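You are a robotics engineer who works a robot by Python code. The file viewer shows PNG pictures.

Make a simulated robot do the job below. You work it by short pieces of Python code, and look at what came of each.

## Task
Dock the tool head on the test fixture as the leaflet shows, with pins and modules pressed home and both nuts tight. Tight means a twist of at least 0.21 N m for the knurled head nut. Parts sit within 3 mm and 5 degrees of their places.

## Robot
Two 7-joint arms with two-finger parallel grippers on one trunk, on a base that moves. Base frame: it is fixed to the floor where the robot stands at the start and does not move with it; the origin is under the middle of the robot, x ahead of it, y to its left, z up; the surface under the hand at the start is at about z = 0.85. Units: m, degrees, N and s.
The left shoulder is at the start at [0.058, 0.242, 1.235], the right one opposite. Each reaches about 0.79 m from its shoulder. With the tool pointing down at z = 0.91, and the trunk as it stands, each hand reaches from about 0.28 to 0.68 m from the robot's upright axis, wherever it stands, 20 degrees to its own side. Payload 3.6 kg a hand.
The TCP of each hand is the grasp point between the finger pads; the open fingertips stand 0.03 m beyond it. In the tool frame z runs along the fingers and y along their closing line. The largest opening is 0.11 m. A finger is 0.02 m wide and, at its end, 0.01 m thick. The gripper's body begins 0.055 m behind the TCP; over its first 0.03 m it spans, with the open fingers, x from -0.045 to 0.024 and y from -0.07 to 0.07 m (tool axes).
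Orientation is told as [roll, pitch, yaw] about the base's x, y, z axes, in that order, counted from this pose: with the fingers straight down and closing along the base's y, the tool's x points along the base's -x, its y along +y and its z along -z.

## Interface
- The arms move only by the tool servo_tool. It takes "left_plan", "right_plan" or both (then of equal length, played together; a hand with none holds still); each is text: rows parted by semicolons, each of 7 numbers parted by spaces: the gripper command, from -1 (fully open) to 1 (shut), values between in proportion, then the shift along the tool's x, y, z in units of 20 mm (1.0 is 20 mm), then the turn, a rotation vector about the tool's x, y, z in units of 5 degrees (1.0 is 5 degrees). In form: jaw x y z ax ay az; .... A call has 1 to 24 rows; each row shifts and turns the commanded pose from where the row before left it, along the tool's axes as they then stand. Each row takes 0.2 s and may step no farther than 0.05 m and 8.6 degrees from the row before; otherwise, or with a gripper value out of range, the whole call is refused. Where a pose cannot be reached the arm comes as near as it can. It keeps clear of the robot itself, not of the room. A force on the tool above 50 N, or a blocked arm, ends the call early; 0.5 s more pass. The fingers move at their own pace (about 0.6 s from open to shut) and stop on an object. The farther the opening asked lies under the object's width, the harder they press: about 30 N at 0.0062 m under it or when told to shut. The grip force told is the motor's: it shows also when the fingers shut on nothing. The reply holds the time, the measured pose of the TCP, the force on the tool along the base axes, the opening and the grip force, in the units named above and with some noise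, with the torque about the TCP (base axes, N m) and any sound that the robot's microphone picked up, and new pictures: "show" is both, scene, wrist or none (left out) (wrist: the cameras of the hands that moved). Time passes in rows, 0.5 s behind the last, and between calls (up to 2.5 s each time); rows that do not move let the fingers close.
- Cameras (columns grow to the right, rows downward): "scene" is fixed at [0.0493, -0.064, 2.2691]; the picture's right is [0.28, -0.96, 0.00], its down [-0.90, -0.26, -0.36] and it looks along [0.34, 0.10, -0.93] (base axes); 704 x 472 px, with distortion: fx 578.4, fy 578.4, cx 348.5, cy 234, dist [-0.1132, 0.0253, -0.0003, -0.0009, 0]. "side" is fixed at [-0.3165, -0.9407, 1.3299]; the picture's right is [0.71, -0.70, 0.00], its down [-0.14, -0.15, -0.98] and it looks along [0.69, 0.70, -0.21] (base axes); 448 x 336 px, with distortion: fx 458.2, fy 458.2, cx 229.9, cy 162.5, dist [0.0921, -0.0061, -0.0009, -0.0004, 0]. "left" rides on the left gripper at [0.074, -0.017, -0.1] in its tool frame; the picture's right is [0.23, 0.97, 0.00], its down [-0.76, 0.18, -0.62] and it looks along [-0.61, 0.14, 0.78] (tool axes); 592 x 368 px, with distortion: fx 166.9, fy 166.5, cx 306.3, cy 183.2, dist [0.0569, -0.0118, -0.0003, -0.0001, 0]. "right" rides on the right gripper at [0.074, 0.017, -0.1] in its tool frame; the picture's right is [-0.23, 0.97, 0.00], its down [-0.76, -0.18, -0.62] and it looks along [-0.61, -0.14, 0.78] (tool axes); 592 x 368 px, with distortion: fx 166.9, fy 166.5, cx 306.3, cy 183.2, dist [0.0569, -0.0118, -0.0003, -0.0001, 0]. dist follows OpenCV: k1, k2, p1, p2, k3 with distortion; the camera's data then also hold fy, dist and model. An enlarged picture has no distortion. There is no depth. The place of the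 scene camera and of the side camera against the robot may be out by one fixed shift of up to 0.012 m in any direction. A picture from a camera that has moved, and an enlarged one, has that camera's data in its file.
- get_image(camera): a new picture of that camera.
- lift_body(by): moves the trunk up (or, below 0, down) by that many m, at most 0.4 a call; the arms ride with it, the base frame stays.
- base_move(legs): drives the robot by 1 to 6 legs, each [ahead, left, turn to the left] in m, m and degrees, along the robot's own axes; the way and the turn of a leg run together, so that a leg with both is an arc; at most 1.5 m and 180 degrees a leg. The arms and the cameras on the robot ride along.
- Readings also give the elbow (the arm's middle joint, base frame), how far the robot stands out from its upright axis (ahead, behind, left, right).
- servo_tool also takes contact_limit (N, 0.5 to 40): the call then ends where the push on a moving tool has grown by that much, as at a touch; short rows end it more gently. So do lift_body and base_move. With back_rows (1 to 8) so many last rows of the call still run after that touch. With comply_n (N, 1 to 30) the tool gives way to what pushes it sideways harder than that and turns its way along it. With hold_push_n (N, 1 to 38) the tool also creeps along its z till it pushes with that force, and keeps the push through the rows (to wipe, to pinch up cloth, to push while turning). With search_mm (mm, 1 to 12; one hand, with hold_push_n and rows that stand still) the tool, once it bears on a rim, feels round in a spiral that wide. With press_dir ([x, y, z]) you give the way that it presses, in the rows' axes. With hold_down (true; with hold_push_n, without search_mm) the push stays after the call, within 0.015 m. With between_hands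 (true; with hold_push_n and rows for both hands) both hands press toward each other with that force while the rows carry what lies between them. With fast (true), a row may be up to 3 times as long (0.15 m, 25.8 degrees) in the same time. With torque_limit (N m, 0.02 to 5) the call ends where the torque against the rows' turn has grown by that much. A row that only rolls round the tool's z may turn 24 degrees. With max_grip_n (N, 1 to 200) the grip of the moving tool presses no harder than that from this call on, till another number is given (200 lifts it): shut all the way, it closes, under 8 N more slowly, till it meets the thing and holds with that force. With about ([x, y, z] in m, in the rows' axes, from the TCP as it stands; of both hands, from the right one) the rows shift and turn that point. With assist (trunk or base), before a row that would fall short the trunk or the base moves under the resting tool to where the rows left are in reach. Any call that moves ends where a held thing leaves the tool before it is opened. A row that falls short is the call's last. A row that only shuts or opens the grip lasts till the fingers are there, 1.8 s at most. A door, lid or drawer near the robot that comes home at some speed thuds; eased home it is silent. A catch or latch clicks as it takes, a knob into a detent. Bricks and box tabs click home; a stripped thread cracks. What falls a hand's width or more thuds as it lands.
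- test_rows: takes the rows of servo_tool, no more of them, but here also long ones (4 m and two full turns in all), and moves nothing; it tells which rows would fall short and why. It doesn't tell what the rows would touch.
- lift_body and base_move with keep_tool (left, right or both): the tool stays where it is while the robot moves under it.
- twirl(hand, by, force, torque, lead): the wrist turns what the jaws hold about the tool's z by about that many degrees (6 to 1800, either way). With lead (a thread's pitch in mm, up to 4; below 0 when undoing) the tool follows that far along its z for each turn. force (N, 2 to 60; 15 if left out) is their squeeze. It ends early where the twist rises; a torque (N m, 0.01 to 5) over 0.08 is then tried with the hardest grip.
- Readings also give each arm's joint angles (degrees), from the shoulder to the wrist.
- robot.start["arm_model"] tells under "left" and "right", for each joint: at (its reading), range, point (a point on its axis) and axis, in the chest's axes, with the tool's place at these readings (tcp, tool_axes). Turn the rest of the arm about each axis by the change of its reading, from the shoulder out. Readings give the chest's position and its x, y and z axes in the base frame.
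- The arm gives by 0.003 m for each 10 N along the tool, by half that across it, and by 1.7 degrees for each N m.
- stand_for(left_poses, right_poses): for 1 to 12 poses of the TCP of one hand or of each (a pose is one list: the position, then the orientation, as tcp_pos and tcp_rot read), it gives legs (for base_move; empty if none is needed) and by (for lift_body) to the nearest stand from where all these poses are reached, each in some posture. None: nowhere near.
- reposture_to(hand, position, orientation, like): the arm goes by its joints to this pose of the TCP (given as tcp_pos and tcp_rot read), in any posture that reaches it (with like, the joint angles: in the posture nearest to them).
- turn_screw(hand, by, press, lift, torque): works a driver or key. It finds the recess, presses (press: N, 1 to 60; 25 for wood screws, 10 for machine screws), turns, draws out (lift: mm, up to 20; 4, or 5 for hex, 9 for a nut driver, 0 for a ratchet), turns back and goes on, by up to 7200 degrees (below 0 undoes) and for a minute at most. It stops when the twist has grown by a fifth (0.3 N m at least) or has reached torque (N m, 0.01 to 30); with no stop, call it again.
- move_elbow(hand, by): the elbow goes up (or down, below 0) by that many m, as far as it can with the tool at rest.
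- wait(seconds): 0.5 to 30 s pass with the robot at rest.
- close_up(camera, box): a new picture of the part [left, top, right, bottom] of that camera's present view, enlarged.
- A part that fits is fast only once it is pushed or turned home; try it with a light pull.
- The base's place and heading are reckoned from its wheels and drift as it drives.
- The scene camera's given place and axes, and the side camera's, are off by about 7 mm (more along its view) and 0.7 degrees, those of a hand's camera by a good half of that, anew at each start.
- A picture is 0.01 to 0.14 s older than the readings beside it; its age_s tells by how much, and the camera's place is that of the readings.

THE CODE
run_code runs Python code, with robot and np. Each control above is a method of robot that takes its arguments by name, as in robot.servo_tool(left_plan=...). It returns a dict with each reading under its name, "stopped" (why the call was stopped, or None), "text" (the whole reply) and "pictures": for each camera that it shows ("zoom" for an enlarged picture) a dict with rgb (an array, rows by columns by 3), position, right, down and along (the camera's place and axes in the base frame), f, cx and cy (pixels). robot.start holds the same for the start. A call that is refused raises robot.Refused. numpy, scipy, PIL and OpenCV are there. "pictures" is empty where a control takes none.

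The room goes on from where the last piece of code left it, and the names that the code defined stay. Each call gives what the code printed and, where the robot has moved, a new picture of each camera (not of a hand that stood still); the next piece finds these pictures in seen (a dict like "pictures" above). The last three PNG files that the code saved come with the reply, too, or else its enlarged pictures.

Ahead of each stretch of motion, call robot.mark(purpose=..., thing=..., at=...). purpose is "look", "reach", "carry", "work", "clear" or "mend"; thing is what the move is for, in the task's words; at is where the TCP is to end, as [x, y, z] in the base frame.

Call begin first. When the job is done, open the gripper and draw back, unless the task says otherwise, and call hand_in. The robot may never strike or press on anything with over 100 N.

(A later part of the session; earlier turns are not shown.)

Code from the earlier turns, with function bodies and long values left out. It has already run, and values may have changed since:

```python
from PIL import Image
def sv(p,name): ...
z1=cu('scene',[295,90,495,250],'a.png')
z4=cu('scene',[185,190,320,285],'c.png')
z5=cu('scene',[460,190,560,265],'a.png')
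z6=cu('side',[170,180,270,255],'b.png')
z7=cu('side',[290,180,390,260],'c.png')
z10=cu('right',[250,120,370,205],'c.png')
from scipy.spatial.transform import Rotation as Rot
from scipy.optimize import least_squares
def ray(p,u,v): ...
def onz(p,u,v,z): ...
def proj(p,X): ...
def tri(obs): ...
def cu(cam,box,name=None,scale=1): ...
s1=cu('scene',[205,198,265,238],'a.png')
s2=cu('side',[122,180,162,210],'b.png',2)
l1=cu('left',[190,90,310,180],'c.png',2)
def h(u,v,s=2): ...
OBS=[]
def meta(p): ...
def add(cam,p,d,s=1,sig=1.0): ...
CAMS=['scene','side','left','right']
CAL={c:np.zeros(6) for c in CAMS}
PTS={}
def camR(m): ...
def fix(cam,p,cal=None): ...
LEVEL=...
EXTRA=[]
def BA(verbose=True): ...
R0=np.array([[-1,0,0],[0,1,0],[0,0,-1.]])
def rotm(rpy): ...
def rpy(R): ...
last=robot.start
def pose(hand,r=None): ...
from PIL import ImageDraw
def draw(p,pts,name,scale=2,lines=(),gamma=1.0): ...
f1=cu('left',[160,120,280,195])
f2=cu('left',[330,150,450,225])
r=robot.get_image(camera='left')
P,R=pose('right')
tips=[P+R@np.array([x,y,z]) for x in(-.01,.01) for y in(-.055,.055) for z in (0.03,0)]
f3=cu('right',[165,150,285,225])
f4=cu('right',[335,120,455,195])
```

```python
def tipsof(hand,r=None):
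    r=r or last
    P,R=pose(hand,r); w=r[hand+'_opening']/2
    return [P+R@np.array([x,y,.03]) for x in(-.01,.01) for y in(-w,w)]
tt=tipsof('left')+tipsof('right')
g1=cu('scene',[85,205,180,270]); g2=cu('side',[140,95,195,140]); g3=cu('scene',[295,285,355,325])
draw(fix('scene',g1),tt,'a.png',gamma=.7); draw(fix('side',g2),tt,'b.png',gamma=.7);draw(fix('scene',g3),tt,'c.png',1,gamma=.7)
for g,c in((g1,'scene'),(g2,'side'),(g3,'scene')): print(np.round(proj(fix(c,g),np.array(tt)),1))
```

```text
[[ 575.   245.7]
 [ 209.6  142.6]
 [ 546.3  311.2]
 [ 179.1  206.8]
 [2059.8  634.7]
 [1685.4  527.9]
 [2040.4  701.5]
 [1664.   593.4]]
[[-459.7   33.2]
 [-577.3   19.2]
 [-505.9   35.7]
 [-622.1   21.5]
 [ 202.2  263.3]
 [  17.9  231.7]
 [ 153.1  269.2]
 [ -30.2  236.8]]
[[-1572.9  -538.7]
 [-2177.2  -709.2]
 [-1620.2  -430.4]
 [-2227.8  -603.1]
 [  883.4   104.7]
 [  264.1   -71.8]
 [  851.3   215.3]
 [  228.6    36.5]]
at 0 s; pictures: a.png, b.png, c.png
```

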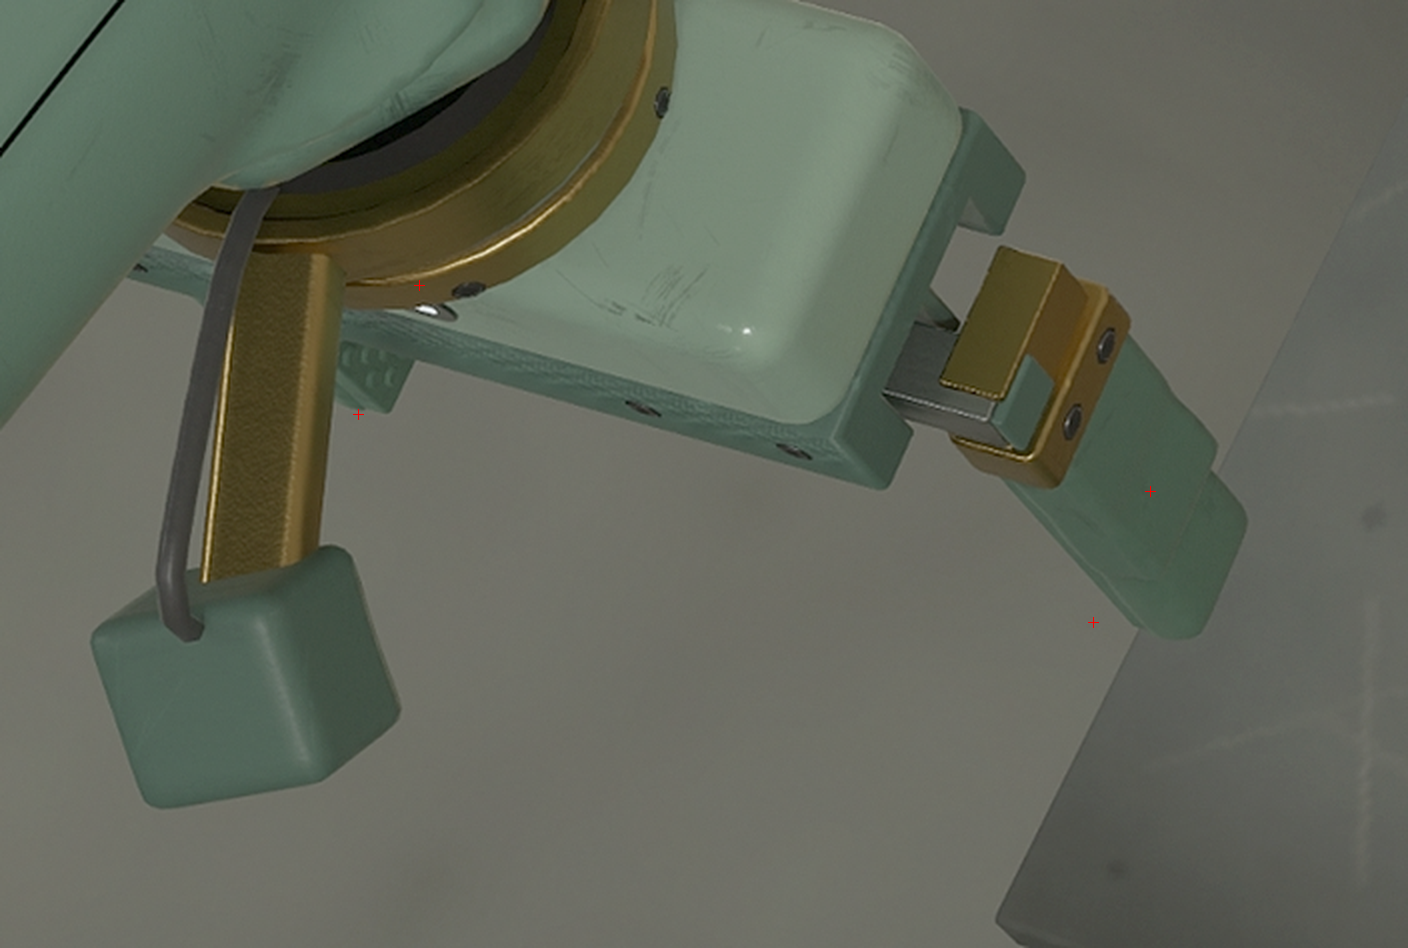

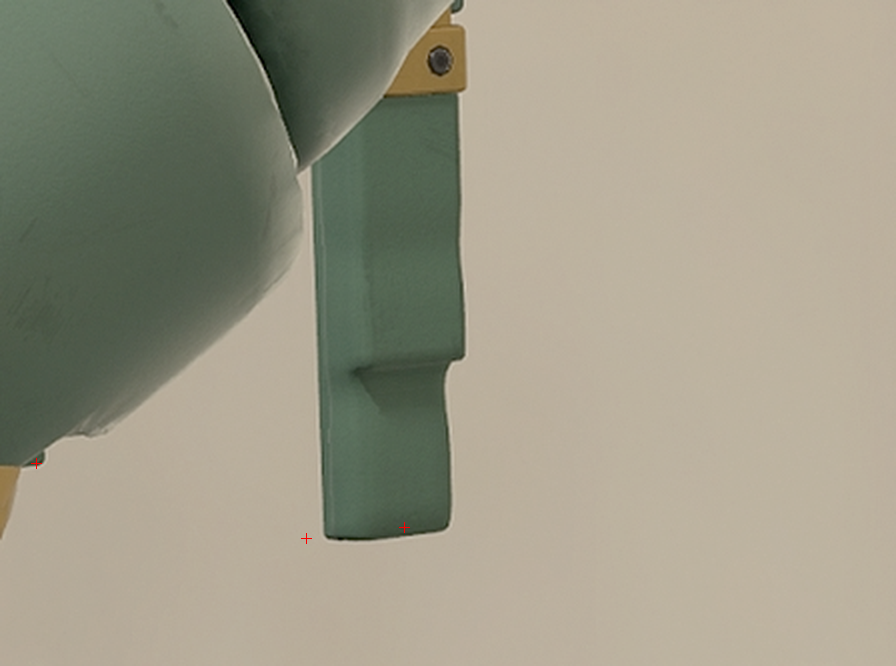

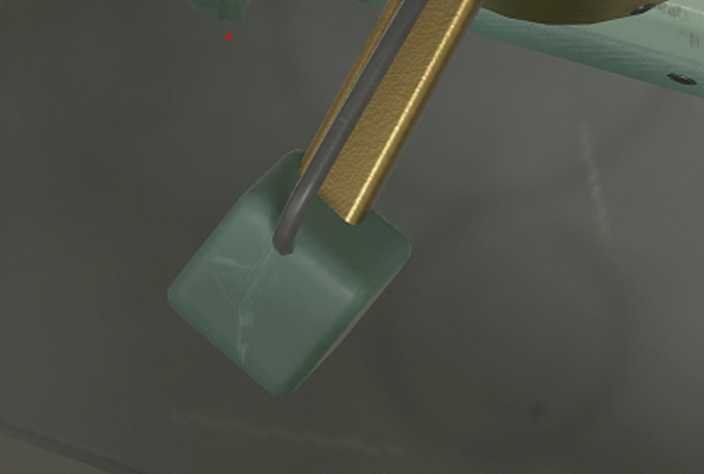

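```python
KN=[]
def addtip(cam,p,hand,sx,sy,u,v,s=2,r=None,sig=0.0004):
    r=r or last
    P,R=pose(hand,r); w=r[hand+'_opening']/2
    KN.append((cam,meta(p),P+R@np.array([sx*.01,sy*w,.03]),np.array(h(u,v,s)),sig))
addtip('left',f1,'left',1,-1,775,117);addtip('left',f1,'left',-1,-1,776,325)
addtip('left',f2,'left',1,1,382,95);addtip('left',f2,'left',-1,1,294,262)
addtip('right',f3,'right',1,-1,785,129);addtip('right',f3,'right',-1,-1,871,291)
addtip('right',f4,'right',1,1,377,157);addtip('right',f4,'right',-1,1,377,359)
addtip('scene',g1,'left',1,1,390,413,sig=.0007);addtip('scene',g3,'right',1,1,244,21,1,sig=.0007)
addtip('side',g2,'right',1,-1,324,540,sig=.0007);addtip('side',g2,'right',-1,1,46,464,sig=.0007)
def knres(P,C):
    out=[]
    for cam,m,X,uv,sig in KN:
        q=fix(cam,m,C); d=(X-q['position'])@q['along']
        out.append((proj(q,X)-uv)*d/q['f']/sig)
    return np.array(out)
EXTRA[:]=[knres]
BA(); print(knres(PTS,CAL).round(1).T)
```

```text
scene [-5.1 -2.7 -5.4] [ 0.36 -0.   -0.03] sd [3.2 3.4 2.2] [0.16 0.15 0.1 ]
side [-8.3  5.1 -1.3] [-0.33 -0.12  0.04] sd [2.5 2.6 5. ] [0.13 0.13 0.16]
left [ 1.7  1.2 -0.1] [ 0.3   0.19 -0.13] sd [0.5 0.5 0.5] [0.16 0.16 0.13]
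right [-0.6 -3.3 -1.6] [-0.37 -0.53  0.16] sd [0.4 0.6 0.5] [0.18 0.13 0.1 ]
bA [0.4728 0.4292 0.9033] sd [1.2 1.  1.4] res [0.2 0.4 0.3 0.6]
bB [0.4717 0.4111 0.9033] sd [1.1 0.9 1.4] res [0.4 0.6 0.1 0.1]
boNL [0.4801 0.0996 0.8628] sd [1.2 0.9 1.4] res [0.9 0.3]
boNR [ 0.4675 -0.1112  0.8628] sd [1.3 1.1 1.4] res [0.8 1. ]
cen [ 0.5282 -0.0088  0.9349] sd [1.2 0.9 1.3] res [0.8 0.7]
hL [0.5731 0.0362 0.9349] sd [1.3 0.9 1.3] res [0.3 0.6 0.8]
hR [ 0.5671 -0.0591  0.9349] sd [1.3 1.  1.3] res [0.3 0.8 1.2]
nut1 [0.5238 0.3437 0.881 ] sd [1.3 0.9 1.5] res [0.2 0.3 0.1 0.9]
nut2 [0.513  0.2934 0.881 ] sd [1.2 0.9 1.5] res [0.2 0.2 0.2]
pin1 [0.5373 0.4365 0.9043] sd [1.3 1.  1.5] res [0.5 0.8 0.5 0.8]
pin2 [0.5344 0.3866 0.9043] sd [1.3 0.9 1.5] res [0.4 0.2 0.3 0.4]
ring [0.4991 0.2475 0.8802] sd [1.2 0.9 1.5] res [0.3 0.5 0.3]
stL [0.5332 0.0665 0.96  ] sd [1.2 0.8 1.2] res [0.7 0.7]
stR [ 0.5243 -0.0848  0.96  ] sd [1.2 1.  1.2] res [0.2 0.1]
tFL [0.5672 0.4619 0.8665] sd [1.5 1.2 1.5] res [0.7 1.  1.5]
tFR [0.5503 0.188  0.8665] sd [1.4 0.9 1.4] res [0.7 1. ]
tNL [0.4472 0.469  0.8665] sd [1.2 1.1 1.4] res [0.4 0.5 0.5]
tNR [0.4307 0.1952 0.8665] sd [1.1 0.8 1.4] res [0.5 1.1 0.7 1.2]
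yA [0.4685 0.3591 0.9028] sd [1.1 0.9 1.3] res [0.5 0.9 0.3 1.4]
yB [0.4675 0.3409 0.9028] sd [1.1 0.8 1.3] res [0.1 0.8 0.9 1.5]
cost 23.68326502380282 62
[[ 0.2  0.4  0.  -0.8 -0.4  0.9 -0.1 -0.3 -0.8  0.2 -0.7  0.7]
 [-0.5  1.2 -1.1  0.6 -1.2  0.3 -0.7  1.1 -0.3  0.8 -0.5 -0.2]]
at 0 s; pictures: none, as the robot has not moved
```

```python
hs=cu('side',[292,215,382,265],'a.png',2)
ht=cu('side',[315,183,365,235],'b.png',2)
lf=cu('side',[180,115,330,245],'c.png',2)
```

```text
at 0 s; pictures: a.png, b.png, c.png
```

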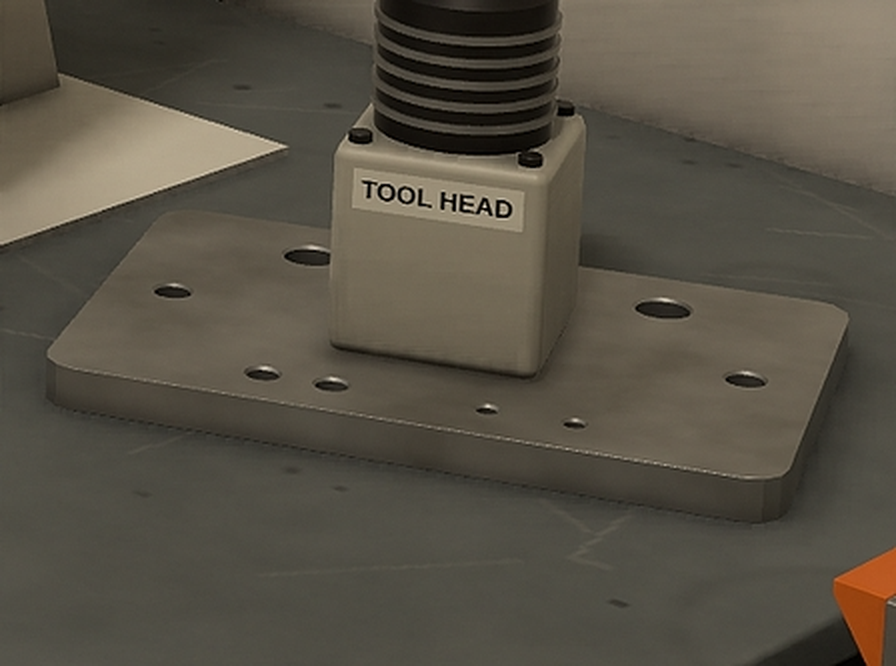

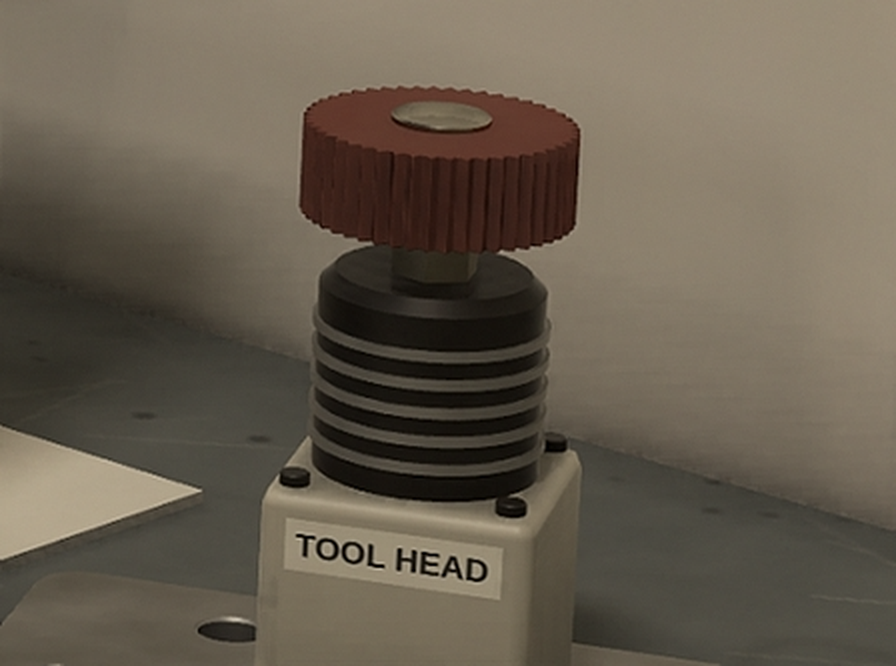

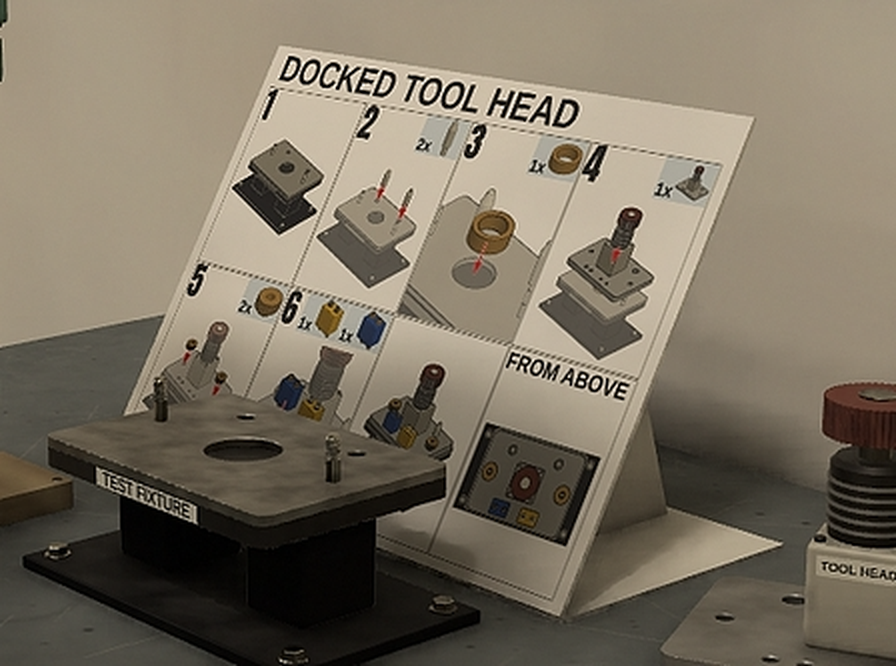

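```python
add('side',hs,dict(HsL=(173,290.5),HsR=(746,379),HpR=(663.5,307.5),HbA=(262.5,372.5),HbB=(331,383.5),HyA=(487,409),HyB=(575,423),HcNL=(360,131),HcNR=(530.5,155.5)),2)
add('side',ht,dict(Htop=(441.5,114)),2,2)
add('scene',z5,dict(HsL=(152.5,286.5),HsR=(508.5,259),HpL=(202,190),HbA=(259.5,386.5),HbB=(302,383.5),HyA=(397,376.5),HyB=(449,372.5),HcNL=(326,274),HcNR=(433.5,266),Htop=(421.5,148.5)))
add('side',z7,dict(HpL=(155,217)),1,1.5)
add('right',f3,dict(HsL=(873.5,551.5),HpL=(899.5,640.5)),2)
add('side',lf,dict(lTL=(279,45),lTR=(753,117),lBR=(558,616)),2,2)
add('scene',z1,dict(lTL=(113,21),lTR=(613,178),lBR=(503,461)),1,2)
LEVEL+= [['HsL','HsR','HpL','HpR','HbA','HbB','HyA','HyB'],['HcNL','HcNR']]
BA()
def size(cam,p,px,X): 
    q=fix(cam,p); return round(float(px*((X-q['position'])@q['along'])/q['f']*1000),1)
def zat(cam,p,u,v,xy):
    o,d=ray(fix(cam,p),u,v); t=((np.asarray(xy[:2])-o[:2])@d[:2])/(d[:2]@d[:2]); return o+d*t
print('pin d',size('side',s2,88/2,PTS['pin1']),size('side',s2,91/2,PTS['pin2']))
print('nut d',size('scene',s1,131,PTS['nut1']),'ring',size('scene',z4,84,PTS['ring']),size('scene',z4,57,PTS['ring']))
print('recess',size('right',z10,73,PTS['cen']),'holes',size('right',z10,17,PTS['hL']),'stud',size('side',z6,12,PTS['stR']))
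print('knob',size('side',ht,278/2,PTS['Htop']),'motor',size('side',ht,238/2,PTS['Htop']))
print('head holes',[size('scene',z5,x,PTS['HsL']) for x in (26,37,23,16)])
```

```text
scene [-5.8 -2.1 -5.3] [ 0.41  0.03 -0.06] sd [3.  3.3 2.2] [0.15 0.13 0.1 ]
side [-8.7  5.5 -2.3] [-0.32 -0.09  0.06] sd [2.4 2.5 3.8] [0.13 0.12 0.14]
left [ 1.7  1.1 -0.1] [ 0.27  0.18 -0.13] sd [0.5 0.5 0.5] [0.16 0.14 0.13]
right [-0.5 -3.4 -1.8] [-0.39 -0.57  0.18] sd [0.4 0.5 0.5] [0.17 0.13 0.09]
HbA [ 0.6368 -0.2903  0.8601] sd [1.5 1.5 1.5] res [0.3 0.3]
HbB [ 0.6431 -0.3072  0.8601] sd [1.5 1.5 1.5] res [0.3 0.2]
HcNL [ 0.6666 -0.2972  0.9208] sd [1.5 1.5 1.5] res [0.2 0.1]
HcNR [ 0.6822 -0.3384  0.9208] sd [1.6 1.6 1.5] res [0.2 0.1]
HpL [ 0.7176 -0.2501  0.8601] sd [1.6 1.5 1.5] res [0.1 0.4 0.3]
HsL [ 0.6684 -0.2387  0.8601] sd [1.5 1.4 1.5] res [0.3 0.2 0.2]
HsR [ 0.7226 -0.3809  0.8601] sd [1.8 1.8 1.5] res [0.3 0.2]
Htop [ 0.6949 -0.3102  0.9942] sd [1.5 1.5 1.6] res [0.6 0.1]
HyA [ 0.6572 -0.3448  0.8601] sd [1.6 1.6 1.5] res [0.2 0.1]
HyB [ 0.6651 -0.3654  0.8601] sd [1.6 1.7 1.5] res [0.3 0.2]
bA [0.4731 0.4292 0.9032] sd [1.1 0.9 1.2] res [0.2 0.4 0.3 0.6]
bB [0.472  0.4111 0.9032] sd [1.1 0.8 1.2] res [0.4 0.6 0.2 0.1]
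boNL [0.4803 0.0996 0.8626] sd [1.1 0.9 1.2] res [0.9 0.3]
boNR [ 0.4675 -0.1115  0.8626] sd [1.2 1.1 1.2] res [0.7 0.9]
cen [ 0.5284 -0.009   0.9347] sd [1.1 0.9 1.1] res [0.8 0.6]
hL [0.5735 0.0362 0.9347] sd [1.1 0.8 1.1] res [0.3 0.5 0.6]
hR [ 0.5674 -0.0593  0.9347] sd [1.2 0.9 1.1] res [0.3 0.6 0.9]
lBR [ 0.6187 -0.164   0.8538] sd [2.5 2.  2.9] res [0.2 0.1]
lTL [0.7984 0.2435 1.1138] sd [2.9 2.1 3.2] res [0.3 0.2]
lTR [ 0.7683 -0.1756  1.1142] sd [2.5 1.8 2.7] res [0.6 0.4]
nut1 [0.5241 0.3437 0.8809] sd [1.2 0.8 1.3] res [0.2 0.3 0.1 0.8]
nut2 [0.5133 0.2934 0.8809] sd [1.1 0.8 1.3] res [0.2 0.3 0.2]
pin1 [0.5376 0.4365 0.9042] sd [1.2 0.9 1.3] res [0.6 0.8 0.5 0.8]
pin2 [0.5347 0.3866 0.9042] sd [1.2 0.9 1.3] res [0.5 0.2 0.3 0.4]
ring [0.4994 0.2476 0.88  ] sd [1.1 0.8 1.3] res [0.4 0.6 0.2]
stL [0.5334 0.0664 0.9598] sd [1.1 0.8 1. ] res [0.7 0.7]
stR [ 0.5245 -0.085   0.9598] sd [1.1 0.9 1. ] res [0.3 0.2]
tFL [0.5676 0.4619 0.8663] sd [1.4 1.1 1.2] res [0.7 1.  1.2]
tFR [0.5507 0.188  0.8663] sd [1.3 0.9 1.2] res [0.8 1.2]
tNL [0.4475 0.469  0.8663] sd [1.1 1.  1.2] res [0.4 0.5 0.4]
tNR [0.4309 0.1952 0.8663] sd [1.  0.8 1.2] res [0.6 1.1 0.7 1.3]
yA [0.4688 0.3591 0.9027] sd [1.  0.8 1.2] res [0.5 0.9 0.3 1.4]
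yB [0.4677 0.3409 0.9027] sd [1.  0.8 1.2] res [0.1 0.8 0.9 1.4]
cost 24.777585948695037 90
pin d 14.1 14.3
nut d 29.5 ring 43.8 29.7
recess 44.1 holes 10.8 stud 7.4
knob 56.9 motor 48.7
head holes [11.0, 15.6, 9.7, 6.7]
at 0 s; pictures: none, as the robot has not moved
```

```python
print('nut1 top/bottom of knurl/collar', [zat('side',s2,*h(389,v),PTS['nut1'])[2].round(4) for v in (362,424,450)])
print('ring', [zat('side',s2,*h(570,v),PTS['ring'])[2].round(4) for v in (535,630)])
print('pin2', [zat('side',s2,*h(386,v),PTS['pin2'])[2].round(4) for v in (150,212,381)])
print('knob', [zat('side',ht,*h(303,v),PTS['Htop'])[2].round(4) for v in (116,208,280,455)])
print('plate edge', onz(fix('side',hs),*h(400,430),.8601), zat('side',hs,*h(400,470),onz(fix('side',hs),*h(400,430),.8601)))
q=fix('left',l1)
for nm,cs in dict(y=[(583,343),(693,370),(683,434),(579,405)],b=[(796,400),(898,425),(884,487),(785,460)]).items():
    c=np.array([onz(q,*h(*x),.8985) for x in cs]); print(nm,c.mean(0),np.linalg.norm(c-np.roll(c,1,0),axis=1))
print('table edge',onz(fix('left',l1),*h(1184,505),.849), onz(fix('scene',g1),*h(1000,915),.849))
st=cu('side',[222,194,244,212],'a.png',2)
rc=cu('side',[203,195,229,210],'b.png',2)
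print(robot.stand_for(right_poses=[[.695,-.31,1.0,0,0,21],[.695,-.31,1.15,0,0,21],[.528,-.009,1.09,0,0,-3.5]],left_poses=[[.5376,.4365,.905,0,0,0],[.567,-.06,.975,0,0,0],[.46,.42,.91,0,-25,0]])['text'])
```

```text
nut1 top/bottom of knurl/collar [np.float64(0.8815), np.float64(0.8716), np.float64(0.8675)]
ring [np.float64(0.8809), np.float64(0.8665)]
pin2 [np.float64(0.904), np.float64(0.894), np.float64(0.8664)]
knob [np.float64(0.992), np.float64(0.9723), np.float64(0.9569), np.float64(0.9189)]
plate edge [ 0.6301 -0.3365  0.8601] [ 0.6303 -0.3369  0.8493]
y [0.4681 0.3505 0.8985] [0.0222 0.0358 0.0238 0.0349]
b [0.4719 0.4204 0.8985] [0.0228 0.0349 0.0241 0.035 ]
table edge [0.491  0.5526 0.849 ] [0.3444 0.5614 0.849 ]
legs: [[0.15, -0.075, 0.0]]
by: 0.0
at 0 s; pictures: scene, side, a.png, b.png
```

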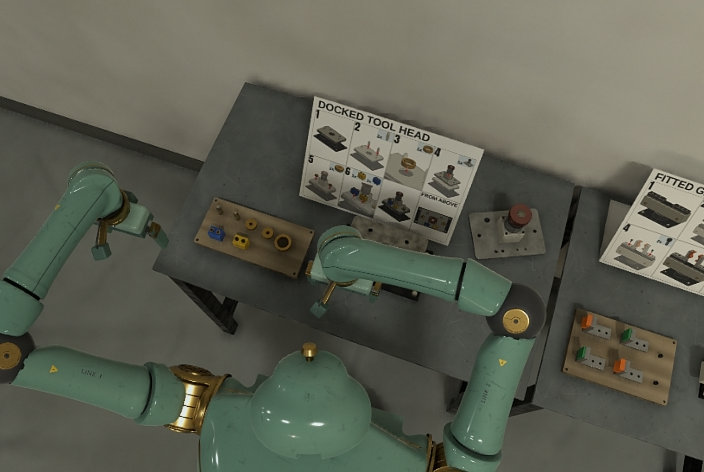

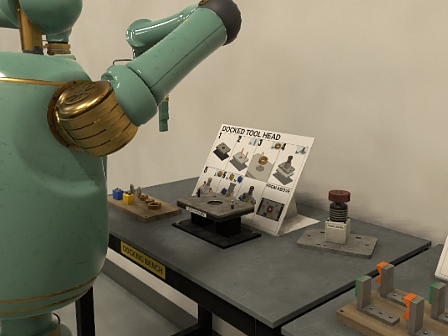

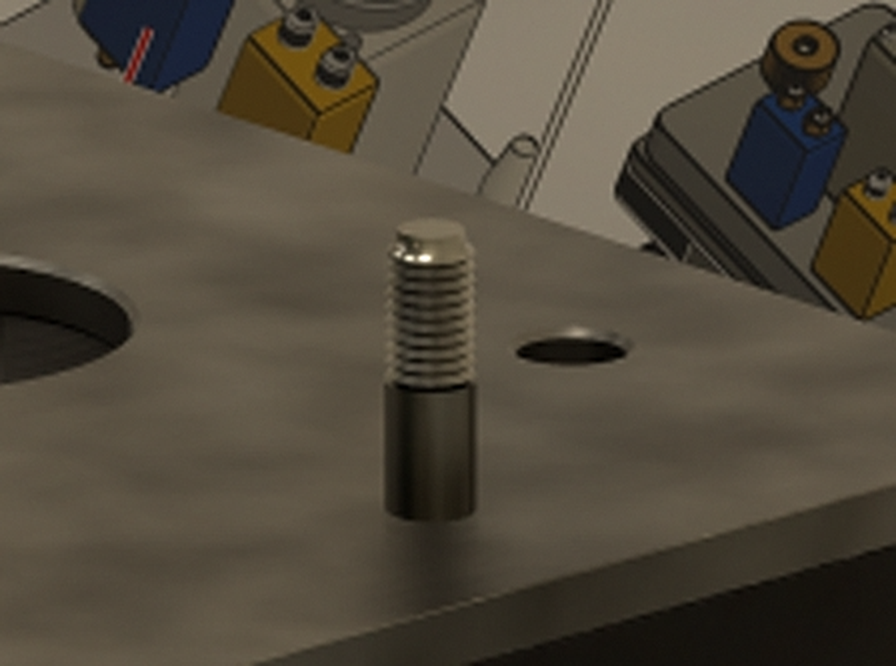

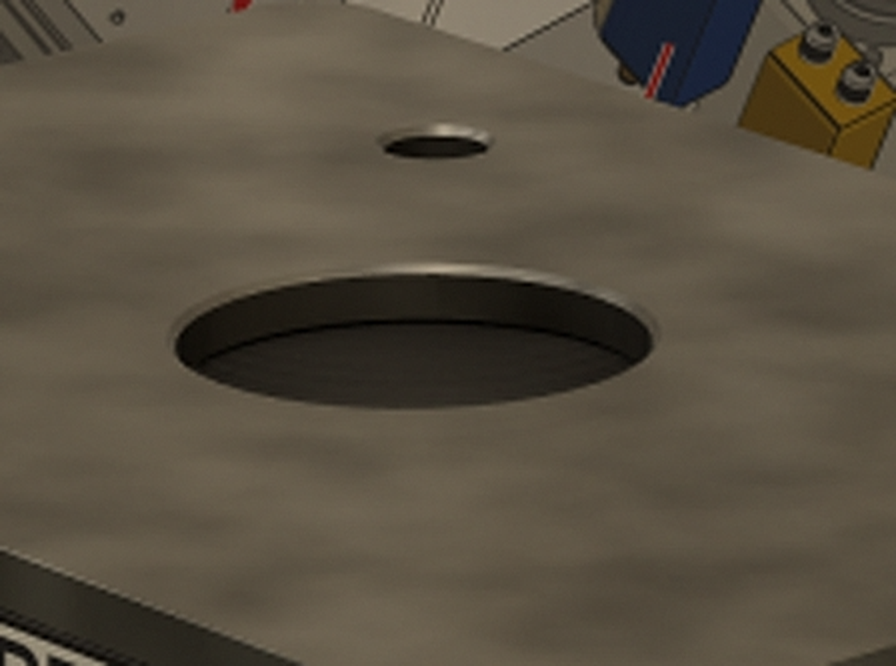

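```python
AM=robot.start['arm_model']
def fk(hand,q,r=None,allp=False,dz=0,dx=0):
    r=r or last; m=AM[hand]
    Cp=np.array(r['chest position'])+[dx,0,dz]; CR=np.array(r['chest axes']).T
    R=np.eye(3);t=np.zeros(3);pts=[]
    for a,p,ax,qq in zip(m['at'],m['point'],m['axis'],q):
        p=np.array(p);ax=np.array(ax)/np.linalg.norm(ax)
        pts.append(Cp+CR@(R@p+t))
        Ri=Rot.from_rotvec(ax*np.radians(qq-a)).as_matrix()
        t=R@(p-Ri@p)+t; R=R@Ri
    P=Cp+CR@(R@np.array(m['tcp'])+t); RR=CR@R@np.array(m['tool_axes']).T
    return (P,RR,pts) if allp else (P,RR)
for hd in('left','right'):
    P,R=fk(hd,last[hd+'_joint angles']); print(P,rpy(R))
def ik(hand,P,R,q0,w=1e-5,ez=None,**k):
    lo,hi=np.array(AM[hand]['range']).T
    q0=np.clip(q0,lo+1,hi-1)
    def f(q):
        p,r,pts=fk(hand,q,allp=True,**k)
        e=[p-P,.2*Rot.from_matrix(r@R.T).as_rotvec(),w*(q-q0)]
        if ez is not None: e.append([.03*(pts[3][2]-ez)])
        return np.concatenate(e)
    s=least_squares(f,q0,bounds=(lo,hi))
    return s.x,np.linalg.norm(s.fun[:6])*1000,fk(hand,s.x,allp=True,**k)[2][3]
rng=np.random.default_rng(0)
def allik(hand,P,o,ez,n=14,**k):
    lo,hi=np.array(AM[hand]['range']).T; out=[]
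    for i in range(n):
        q,e,el=ik(hand,np.array(P),rotm(o),rng.uniform(lo,hi),w=1e-8,ez=ez,**k)
        if e<1 and not any(np.abs(q-x).max()<8 for x in out): out.append(q); print(hand,P,o,q.round(0),el)
allik('left',[.53,.436,.92],[0,-20,-10],1.2)
allik('left',[.56,-.06,.99],[0,-20,-25],1.2)
allik('right',[.69,-.31,.99],[0,-35,21],1.2)
allik('right',[.52,-.01,1.12],[0,-35,-3],1.25)
```

```text
[0.3218 0.4567 1.247 ] [ 0.0614  0.0746 -0.0339]
[0.3466 0.0368 1.1936] [ 0.0749 -0.0529  0.0078]
left [0.53, 0.436, 0.92] [0, -20, -10] [ 91. -13. 109.  87. -41. -82. -69.] [0.3662 0.1952 1.2   ]
left [0.53, 0.436, 0.92] [0, -20, -10] [-57. 136.  11.  86. -55.  21. 172.] [0.2743 0.4536 1.3152]
left [0.53, 0.436, 0.92] [0, -20, -10] [  64.   66.  -71.   87. -125.   69.  172.] [0.1918 0.5146 1.1623]
left [0.53, 0.436, 0.92] [0, -20, -10] [ 84.  67. -99.  87.  97. -59.  29.] [0.2038 0.5161 1.2   ]
left [0.53, 0.436, 0.92] [0, -20, -10] [ 32.  24.  12.  86. 164. 122. 117.] [0.2062 0.3746 0.9942]
left [0.56, -0.06, 0.99] [0, -20, -25] [ 90.   2. -94.  70.  95. -83.  71.] [0.3691 0.2231 1.2   ]
left [0.56, -0.06, 0.99] [0, -20, -25] [ 60. -10. -44.  70. 164. 118. 163.] [0.3156 0.1677 1.0728]
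right [0.69, -0.31, 0.99] [0, -35, 21] [  89.   40.  -94.   60. -104.   52.  166.] [ 0.3132 -0.4212  1.2   ]
right [0.69, -0.31, 0.99] [0, -35, 21] [ 89.  40. -94.  60. 103. -51.  13.] [ 0.3132 -0.4212  1.2   ]
right [0.69, -0.31, 0.99] [0, -35, 21] [ 90. -18.  97.  60. 102.  79.  83.] [ 0.3625 -0.1764  1.2   ]
right [0.52, -0.01, 1.12] [0, -35, -3] [ 69.   2. -52. 101. 135. 159. 172.] [ 0.3448 -0.2316  1.1096]
right [0.52, -0.01, 1.12] [0, -35, -3] [ 49. -22. -26. 101.  86. 164. 129.] [ 0.2721 -0.1135  1.0467]
right [0.52, -0.01, 1.12] [0, -35, -3] [  98.   14.  -85.  101.   96. -115.  126.] [ 0.3678 -0.2893  1.25  ]
right [0.52, -0.01, 1.12] [0, -35, -3] [  79.    9.  -64.  101.  164.  142. -162.] [ 0.361  -0.2638  1.1579]
right [0.52, -0.01, 1.12] [0, -35, -3] [  98.   14.  -85.  101. -160.  115. -131.] [ 0.3678 -0.2894  1.25  ]
right [0.52, -0.01, 1.12] [0, -35, -3] [  49.  -22.  -26.  101.   55. -164.   98.] [ 0.2722 -0.1136  1.0468]
at 0 s; pictures: none, as the robot has not moved
```

```python
def tcp_for(X,o,cp):  # TCP such that tool point cp lies at X
    return np.asarray(X)-rotm(o)@np.asarray(cp)
for hand,S,ys,q in(('left',PTS['stL'],range(-15,-170,-15),[90,20,-94,70,95,-83,60]),('right',PTS['stR'],range(15,170,15),[90,20,-94,70,95,-83,60]),('left',PTS['stR'],range(15,170,15),[90,2,-94,70,95,-83,110])):
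    q=np.array(q,float)
    for y in ys:
        o=[0,-30,y]; P=tcp_for([S[0],S[1],.96],o,[.002,0,.027])
        q,e,el=ik(hand,P,rotm(o),q,ez=1.25)
        print(hand,y,q.round(0),round(e,1),el)
for yw in (20,35,50):
    o=[0,-30,yw]; P=tcp_for([.513,.293,.876],o,[.002,0,.027])
    print(ik('right',P,rotm(o),np.array([90,-10,-94,40,95,-83,110.]),ez=1.2))
```

```text
left -15 [ 101.   26. -112.  106.   77.  -70.   97.] 0.0 [0.3504 0.3537 1.2487]
left -30 [ 101.   30. -112.  105.   78.  -59.   75.] 0.0 [0.3424 0.3725 1.2499]
left -45 [ 101.   32. -113.  103.   85.  -50.   48.] 0.0 [0.3365 0.3845 1.2498]
left -60 [ 101.   33. -113.   98.  101.  -46.   18.] 0.0 [0.3346 0.3881 1.2495]
left -75 [ 101.   32. -113.   91.  120.  -48.  -12.] 0.0 [0.3374 0.3827 1.249 ]
left -90 [ 101.   29. -114.   83.  137.  -55.  -37.] 0.0 [0.3443 0.3682 1.2489]
left -105 [ 101.   24. -116.   74.  151.  -66.  -56.] 0.0 [0.3536 0.3449 1.249 ]
left -120 [ 101.   18. -119.   63.  163.  -78.  -71.] 0.0 [0.363  0.3129 1.2489]
left -135 [  97.   13. -113.   51.  164.  -95.  -78.] 0.0 [0.3687 0.2831 1.2275]
left -150 [  92.    5. -106.   38.  164. -113.  -84.] 0.1 [0.3704 0.2426 1.2079]
left -165 [  89.   -7. -101.   14.  164. -132.  -94.] 0.3 [0.3609 0.1723 1.192 ]
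right 15 [ 101.   30. -112.  109.   76.  -71.   97.] 0.0 [ 0.343  -0.3729  1.2486]
right 30 [ 101.   33. -113.  109.   77.  -59.   75.] 0.0 [ 0.3338 -0.3913  1.2499]
right 45 [ 101.   36. -113.  106.   84.  -50.   48.] 0.0 [ 0.3272 -0.403   1.2498]
right 60 [ 101.   36. -113.  101.  100.  -46.   17.] 0.0 [ 0.3251 -0.4063  1.2495]
right 75 [ 101.   35. -113.   95.  118.  -48.  -12.] 0.0 [ 0.3283 -0.4011  1.2491]
right 90 [ 101.   32. -114.   87.  135.  -55.  -37.] 0.0 [ 0.3359 -0.3873  1.249 ]
right 105 [ 101.   28. -115.   78.  149.  -66.  -55.] 0.0 [ 0.3463 -0.3653  1.2491]
right 120 [ 101.   22. -118.   68.  159.  -77.  -70.] 0.0 [ 0.3572 -0.3357  1.2492]
right 135 [  99.   16. -116.   57.  164.  -92.  -79.] 0.0 [ 0.3653 -0.3055  1.2365]
right 150 [  94.   11. -109.   46.  164. -108.  -85.] 0.1 [ 0.3697 -0.2724  1.2175]
right 165 [  92.    3. -105.   34.  164. -123.  -92.] 0.1 [ 0.3699 -0.2322  1.2045]
left 15 [ 101.  -12. -113.   74.   97.  -90.  134.] 0.0 [0.3583 0.1513 1.2493]
left 30 [ 101.  -18. -116.   64.  107.  -95.  145.] 0.0 [0.3467 0.119  1.2498]
left 45 [  96.  -23. -112.   51.  112. -106.  155.] 0.1 [0.335  0.0942 1.2262]
left 60 [  85.  -23.  -91.   44.  100. -126.  171.] 12.6 [0.3285 0.0922 1.1808]
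left 75 [  94.  -23. -108.   41.  120. -113.  172.] 36.2 [0.334  0.0934 1.2158]
left 90 [ 101.  -23. -124.   40.  141. -102.  172.] 62.1 [0.3365 0.0968 1.2428]
left 105 [ 107.  -23. -139.   41.  162.  -92.  172.] 85.4 [0.3374 0.1015 1.2651]
left 120 [ 103.  -23. -140.   35.  164.  -91.  172.] 112.4 [0.3389 0.1018 1.2457]
left 135 [  94.  -23. -135.   20.  164.  -96.  172.] 145.7 [0.3368 0.1    1.2075]
left 150 [  87.  -23. -127.    6.  164.  -99.  172.] 178.1 [0.3304 0.0975 1.1759]
left 165 [  84.  -23. -123.    2.  164.  -95.  172.] 208.8 [0.3264 0.0964 1.1624]
(array([ 68.7246, -23.    , -90.1117,  51.92  ,  54.1733, -66.9786,
        82.2039]), np.float64(62.16829184990729), array([ 0.3032, -0.0938,  1.1091]))
(array([ 69.5618, -23.    , -90.1417,  49.2477,  58.6942, -60.543 ,
        63.0122]), np.float64(48.613467067538174), array([ 0.305 , -0.0938,  1.1127]))
(array([ 70.6875, -23.    , -90.1747,  45.8264,  67.1099, -54.8773,
        41.0235]), np.float64(40.05296971599548), array([ 0.3074, -0.0938,  1.1176]))
at 0 s; pictures: none, as the robot has not moved
```

```python
from scipy.spatial.transform import Slerp
CMD={hd:pose(hd) for hd in('left','right')}
JAW={'left':-1.,'right':-1.}
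def jw(w): return 1-2*w/.11
def show(r,hands=('left','right')):
    global last
    last=r
    print('t',r['time'],'stopped:',r['stopped'])
    for hd in hands:
        print(hd,r[hd+'_tcp_pos'],r[hd+'_tcp_rot'],'F',r[hd+'_contact_force'],'T',r[hd+'_torque'],'open',r[hd+'_opening'],'grip',r[hd+'_grasp_force'],'q',r[hd+'_joint angles'])
    skip=('time','left_tcp','right_tcp','left_contact_force:','right_contact_force:','left_torque:','right_torque:','left_opening','right_opening','left_grasp','right_grasp','left_joint','right_joint','left_elbow','right_elbow','trunk travel','stands out','chest','robot x')
    for l in r['text'].split('\n'):
        if not l.startswith(skip): print('  >',l)
def rows_for(start,seq):
    P0,R0_=start; out=[]
    for P,R,j in seq:
        s=R0_.T@(P-P0)/.02; a=np.degrees(Rot.from_matrix(R0_.T@R).as_rotvec())/5
        out.append('%.4f '%j+' '.join('%.5f'%x for x in np.r_[s,a])); P0,R0_=P,R
    return '; '.join(out)
def smooth(start,j0,wps,step=.04,rad=.04,n=None,ease=True,astep=8.2):
    # wps: list of (pos, R, jaw)
    Ps=[start[0]]+[np.asarray(w[0],float) for w in wps]; Rs=[start[1]]+[w[1] for w in wps]; Js=[j0]+[w[2] for w in wps]
    K=len(Ps)-1; L=[np.linalg.norm(Ps[i+1]-Ps[i])+1e-9 for i in range(K)]
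    u=np.linspace(0,K,400*K+1); X=np.stack([np.interp(u,range(K+1),[p[k] for p in Ps]) for k in range(3)],1)
    for i in range(1,K):
        rr=rad[i-1] if hasattr(rad,'__len__') else rad
        a=min(.5,rr/L[i-1]); b=min(.5,rr/L[i]); m=(u>=i-a)&(u<=i+b); t=np.interp(u[m],[i-a,i,i+b],[0,.5,1])[:,None]
        X[m]=(1-t)**2*(Ps[i]+a*(Ps[i-1]-Ps[i]))+2*t*(1-t)*Ps[i]+t**2*(Ps[i]+b*(Ps[i+1]-Ps[i]))
    sl=Slerp(range(K+1),Rot.from_matrix(Rs)); RR=sl(u)
    c=np.r_[0,np.cumsum(np.maximum(np.linalg.norm(np.diff(X,axis=0),axis=1)/step,np.degrees((RR[:-1].inv()*RR[1:]).magnitude())/astep)+1e-12)]
    N=n or 1
    while True:
        w=np.ones(N)
        if ease:
            for k,e in enumerate((.4,.75)):
                if k<N: w[k]=min(w[k],e); w[-1-k]=min(w[-1-k],e)
        if w.sum()>=c[-1] : break
        N+=1
    us=np.interp(np.cumsum(w)/w.sum()*c[-1],c,u)
    return [(np.array([np.interp(x,u,X[:,k]) for k in range(3)]),sl(min(x,K)).as_matrix(),Js[min(K,int(np.ceil(x-1e-9)))]) for x in us]
def play(L=None,Rr=None,quiet=False,test=False,**kw):
    global last
    seqs={k:list(v) for k,v in(('left',L),('right',Rr)) if v}
    n=max(len(v) for v in seqs.values())
    for v in seqs.values(): v+= [v[-1]]*(n-len(v))
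    args={k+'_plan':rows_for(CMD[k],v) for k,v in seqs.items()}
    if test: print(n,robot.test_rows(**args)['text']); return
    r=robot.servo_tool(**args,**kw); last=r
    for k,v in seqs.items():
        JAW[k]=v[-1][2]
        if r['stopped'] or 'hold_push_n' in kw or 'comply_n' in kw: CMD[k]=pose(k,r)
        else: CMD[k]=(v[-1][0],v[-1][1])
    if not quiet:
        show(r,seqs.keys())
        for k,v in seqs.items():
            P,R=pose(k,r); print('  err',k,((P-v[-1][0])*1000).round(1),np.degrees(Rot.from_matrix(R@v[-1][1].T).as_rotvec()).round(2))
    return r
def mk(hand,wps,**k): return smooth(CMD[hand],JAW[hand],wps,**k)
UP=np.array([0,0,1.])
oP=[0,-15,-3.5]; cpP=[0,0,.020]
G1=tcp_for([*PTS['pin1'][:2],.883],oP,cpP)
robot.mark(purpose='reach',thing='first pin',at=list(map(float,G1)))
A=G1+.075*UP
q,e,el=ik('left',A,rotm(oP),np.array([90,60,-99,87,97,-59,29.]),ez=1.26); print(q,e,el)
r=robot.reposture_to(hand='left',position=list(map(float,A)),orientation=oP,like=list(map(float,q)))
show(r); print(A, r['robot x, y, heading'], r['chest position'])
```

```text
[ 109.2902   63.3715 -122.6531   87.1022  109.6598  -64.9275   37.364 ] 0.0005349321107675015 [0.2194 0.5088 1.2576]
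t 3.9 stopped: None
left [0.5334, 0.4367, 0.9772] [-0.1, -15.1, -3.5] F [-1.0, 0.4, 0.3] T [-0.01, 0.01, -0.01] open 0.1099 grip 0.1 q [107.0, 64.3, -118.8, 87.6, 108.7, -66.9, 38.3]
right [0.3464, 0.0373, 1.1912] [0.0, 0.0, -0.1] F [-0.6, 0.3, 0.0] T [-0.02, -0.01, -0.02] open 0.11 grip 0.1 q [130.0, 6.8, -96.8, 100.9, 153.0, -98.6, 119.9]
[0.5325 0.4368 0.9773] [-0.0018, 0.0021, -0.2] [0.0392, -0.0006, 1.2373]
at 4 s; pictures: scene, left, side
```

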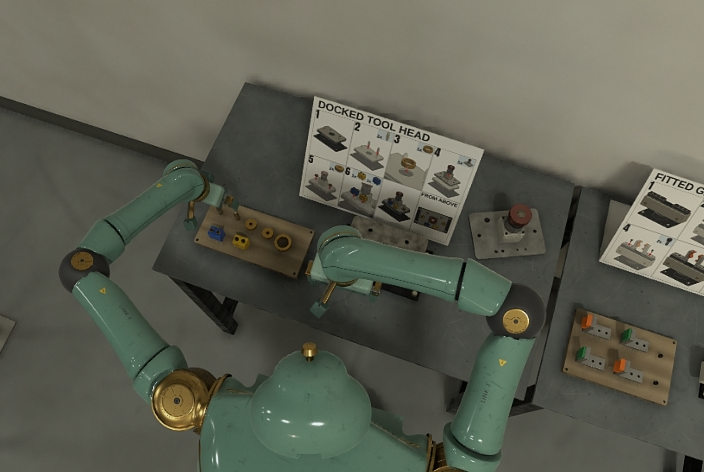

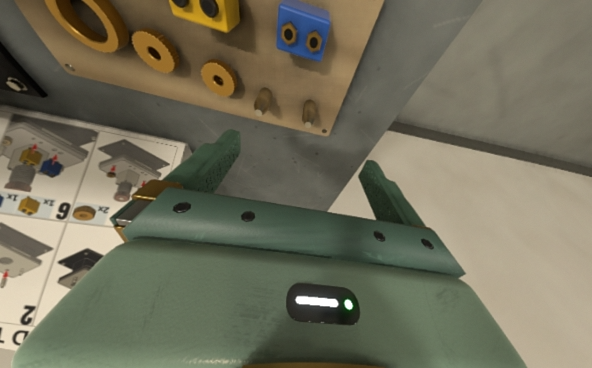

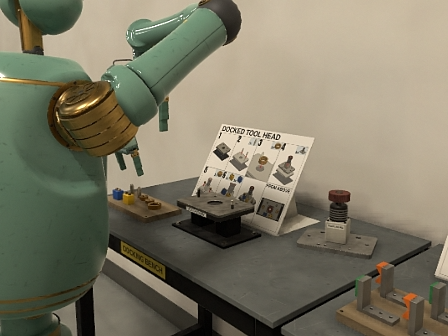

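```python
CMD['left']=(A,rotm(oP))
a1=cu('left',[195,55,345,145]); a2=cu('left',[160,0,345,70]); a3=cu('left',[50,0,190,85])
allp=list(PTS.values())
draw(fix('left',a1),[],'a.png',gamma=.8);draw(fix('left',a2),[],'b.png',gamma=.8);draw(fix('left',a3),[],'c.png',gamma=.8)
def pred(cam,p,s=2):
    q=fix(cam,p); H,W=p['rgb'].shape[:2]; o={}
    for n,X in PTS.items():
        u,v=proj(q,X)
        if 0<u<W and 0<v<H and (X-q['position'])@q['along']>0: o[n]=(round(float((u+.5)*s-.5),1),round(float((v+.5)*s-.5),1))
    print(round(p['f']),o)
for p in(a1,a2,a3): pred('left',p)
```

```text
672 {'nut1': (169.6, 222.2), 'pin1': (874.0, 559.0), 'pin2': (480.1, 466.0), 'tFL': (1008.9, 608.1)}
558 {'bA': (963.1, 360.6), 'bB': (798.3, 309.7), 'nut1': (346.4, 607.7), 'yA': (285.1, 149.3), 'yB': (89.2, 89.1)}
752 {'nut2': (849.0, 456.7), 'ring': (244.1, 169.3), 'tFR': (153.6, 586.7)}
at 4 s; pictures: a.png, b.png, c.png
```

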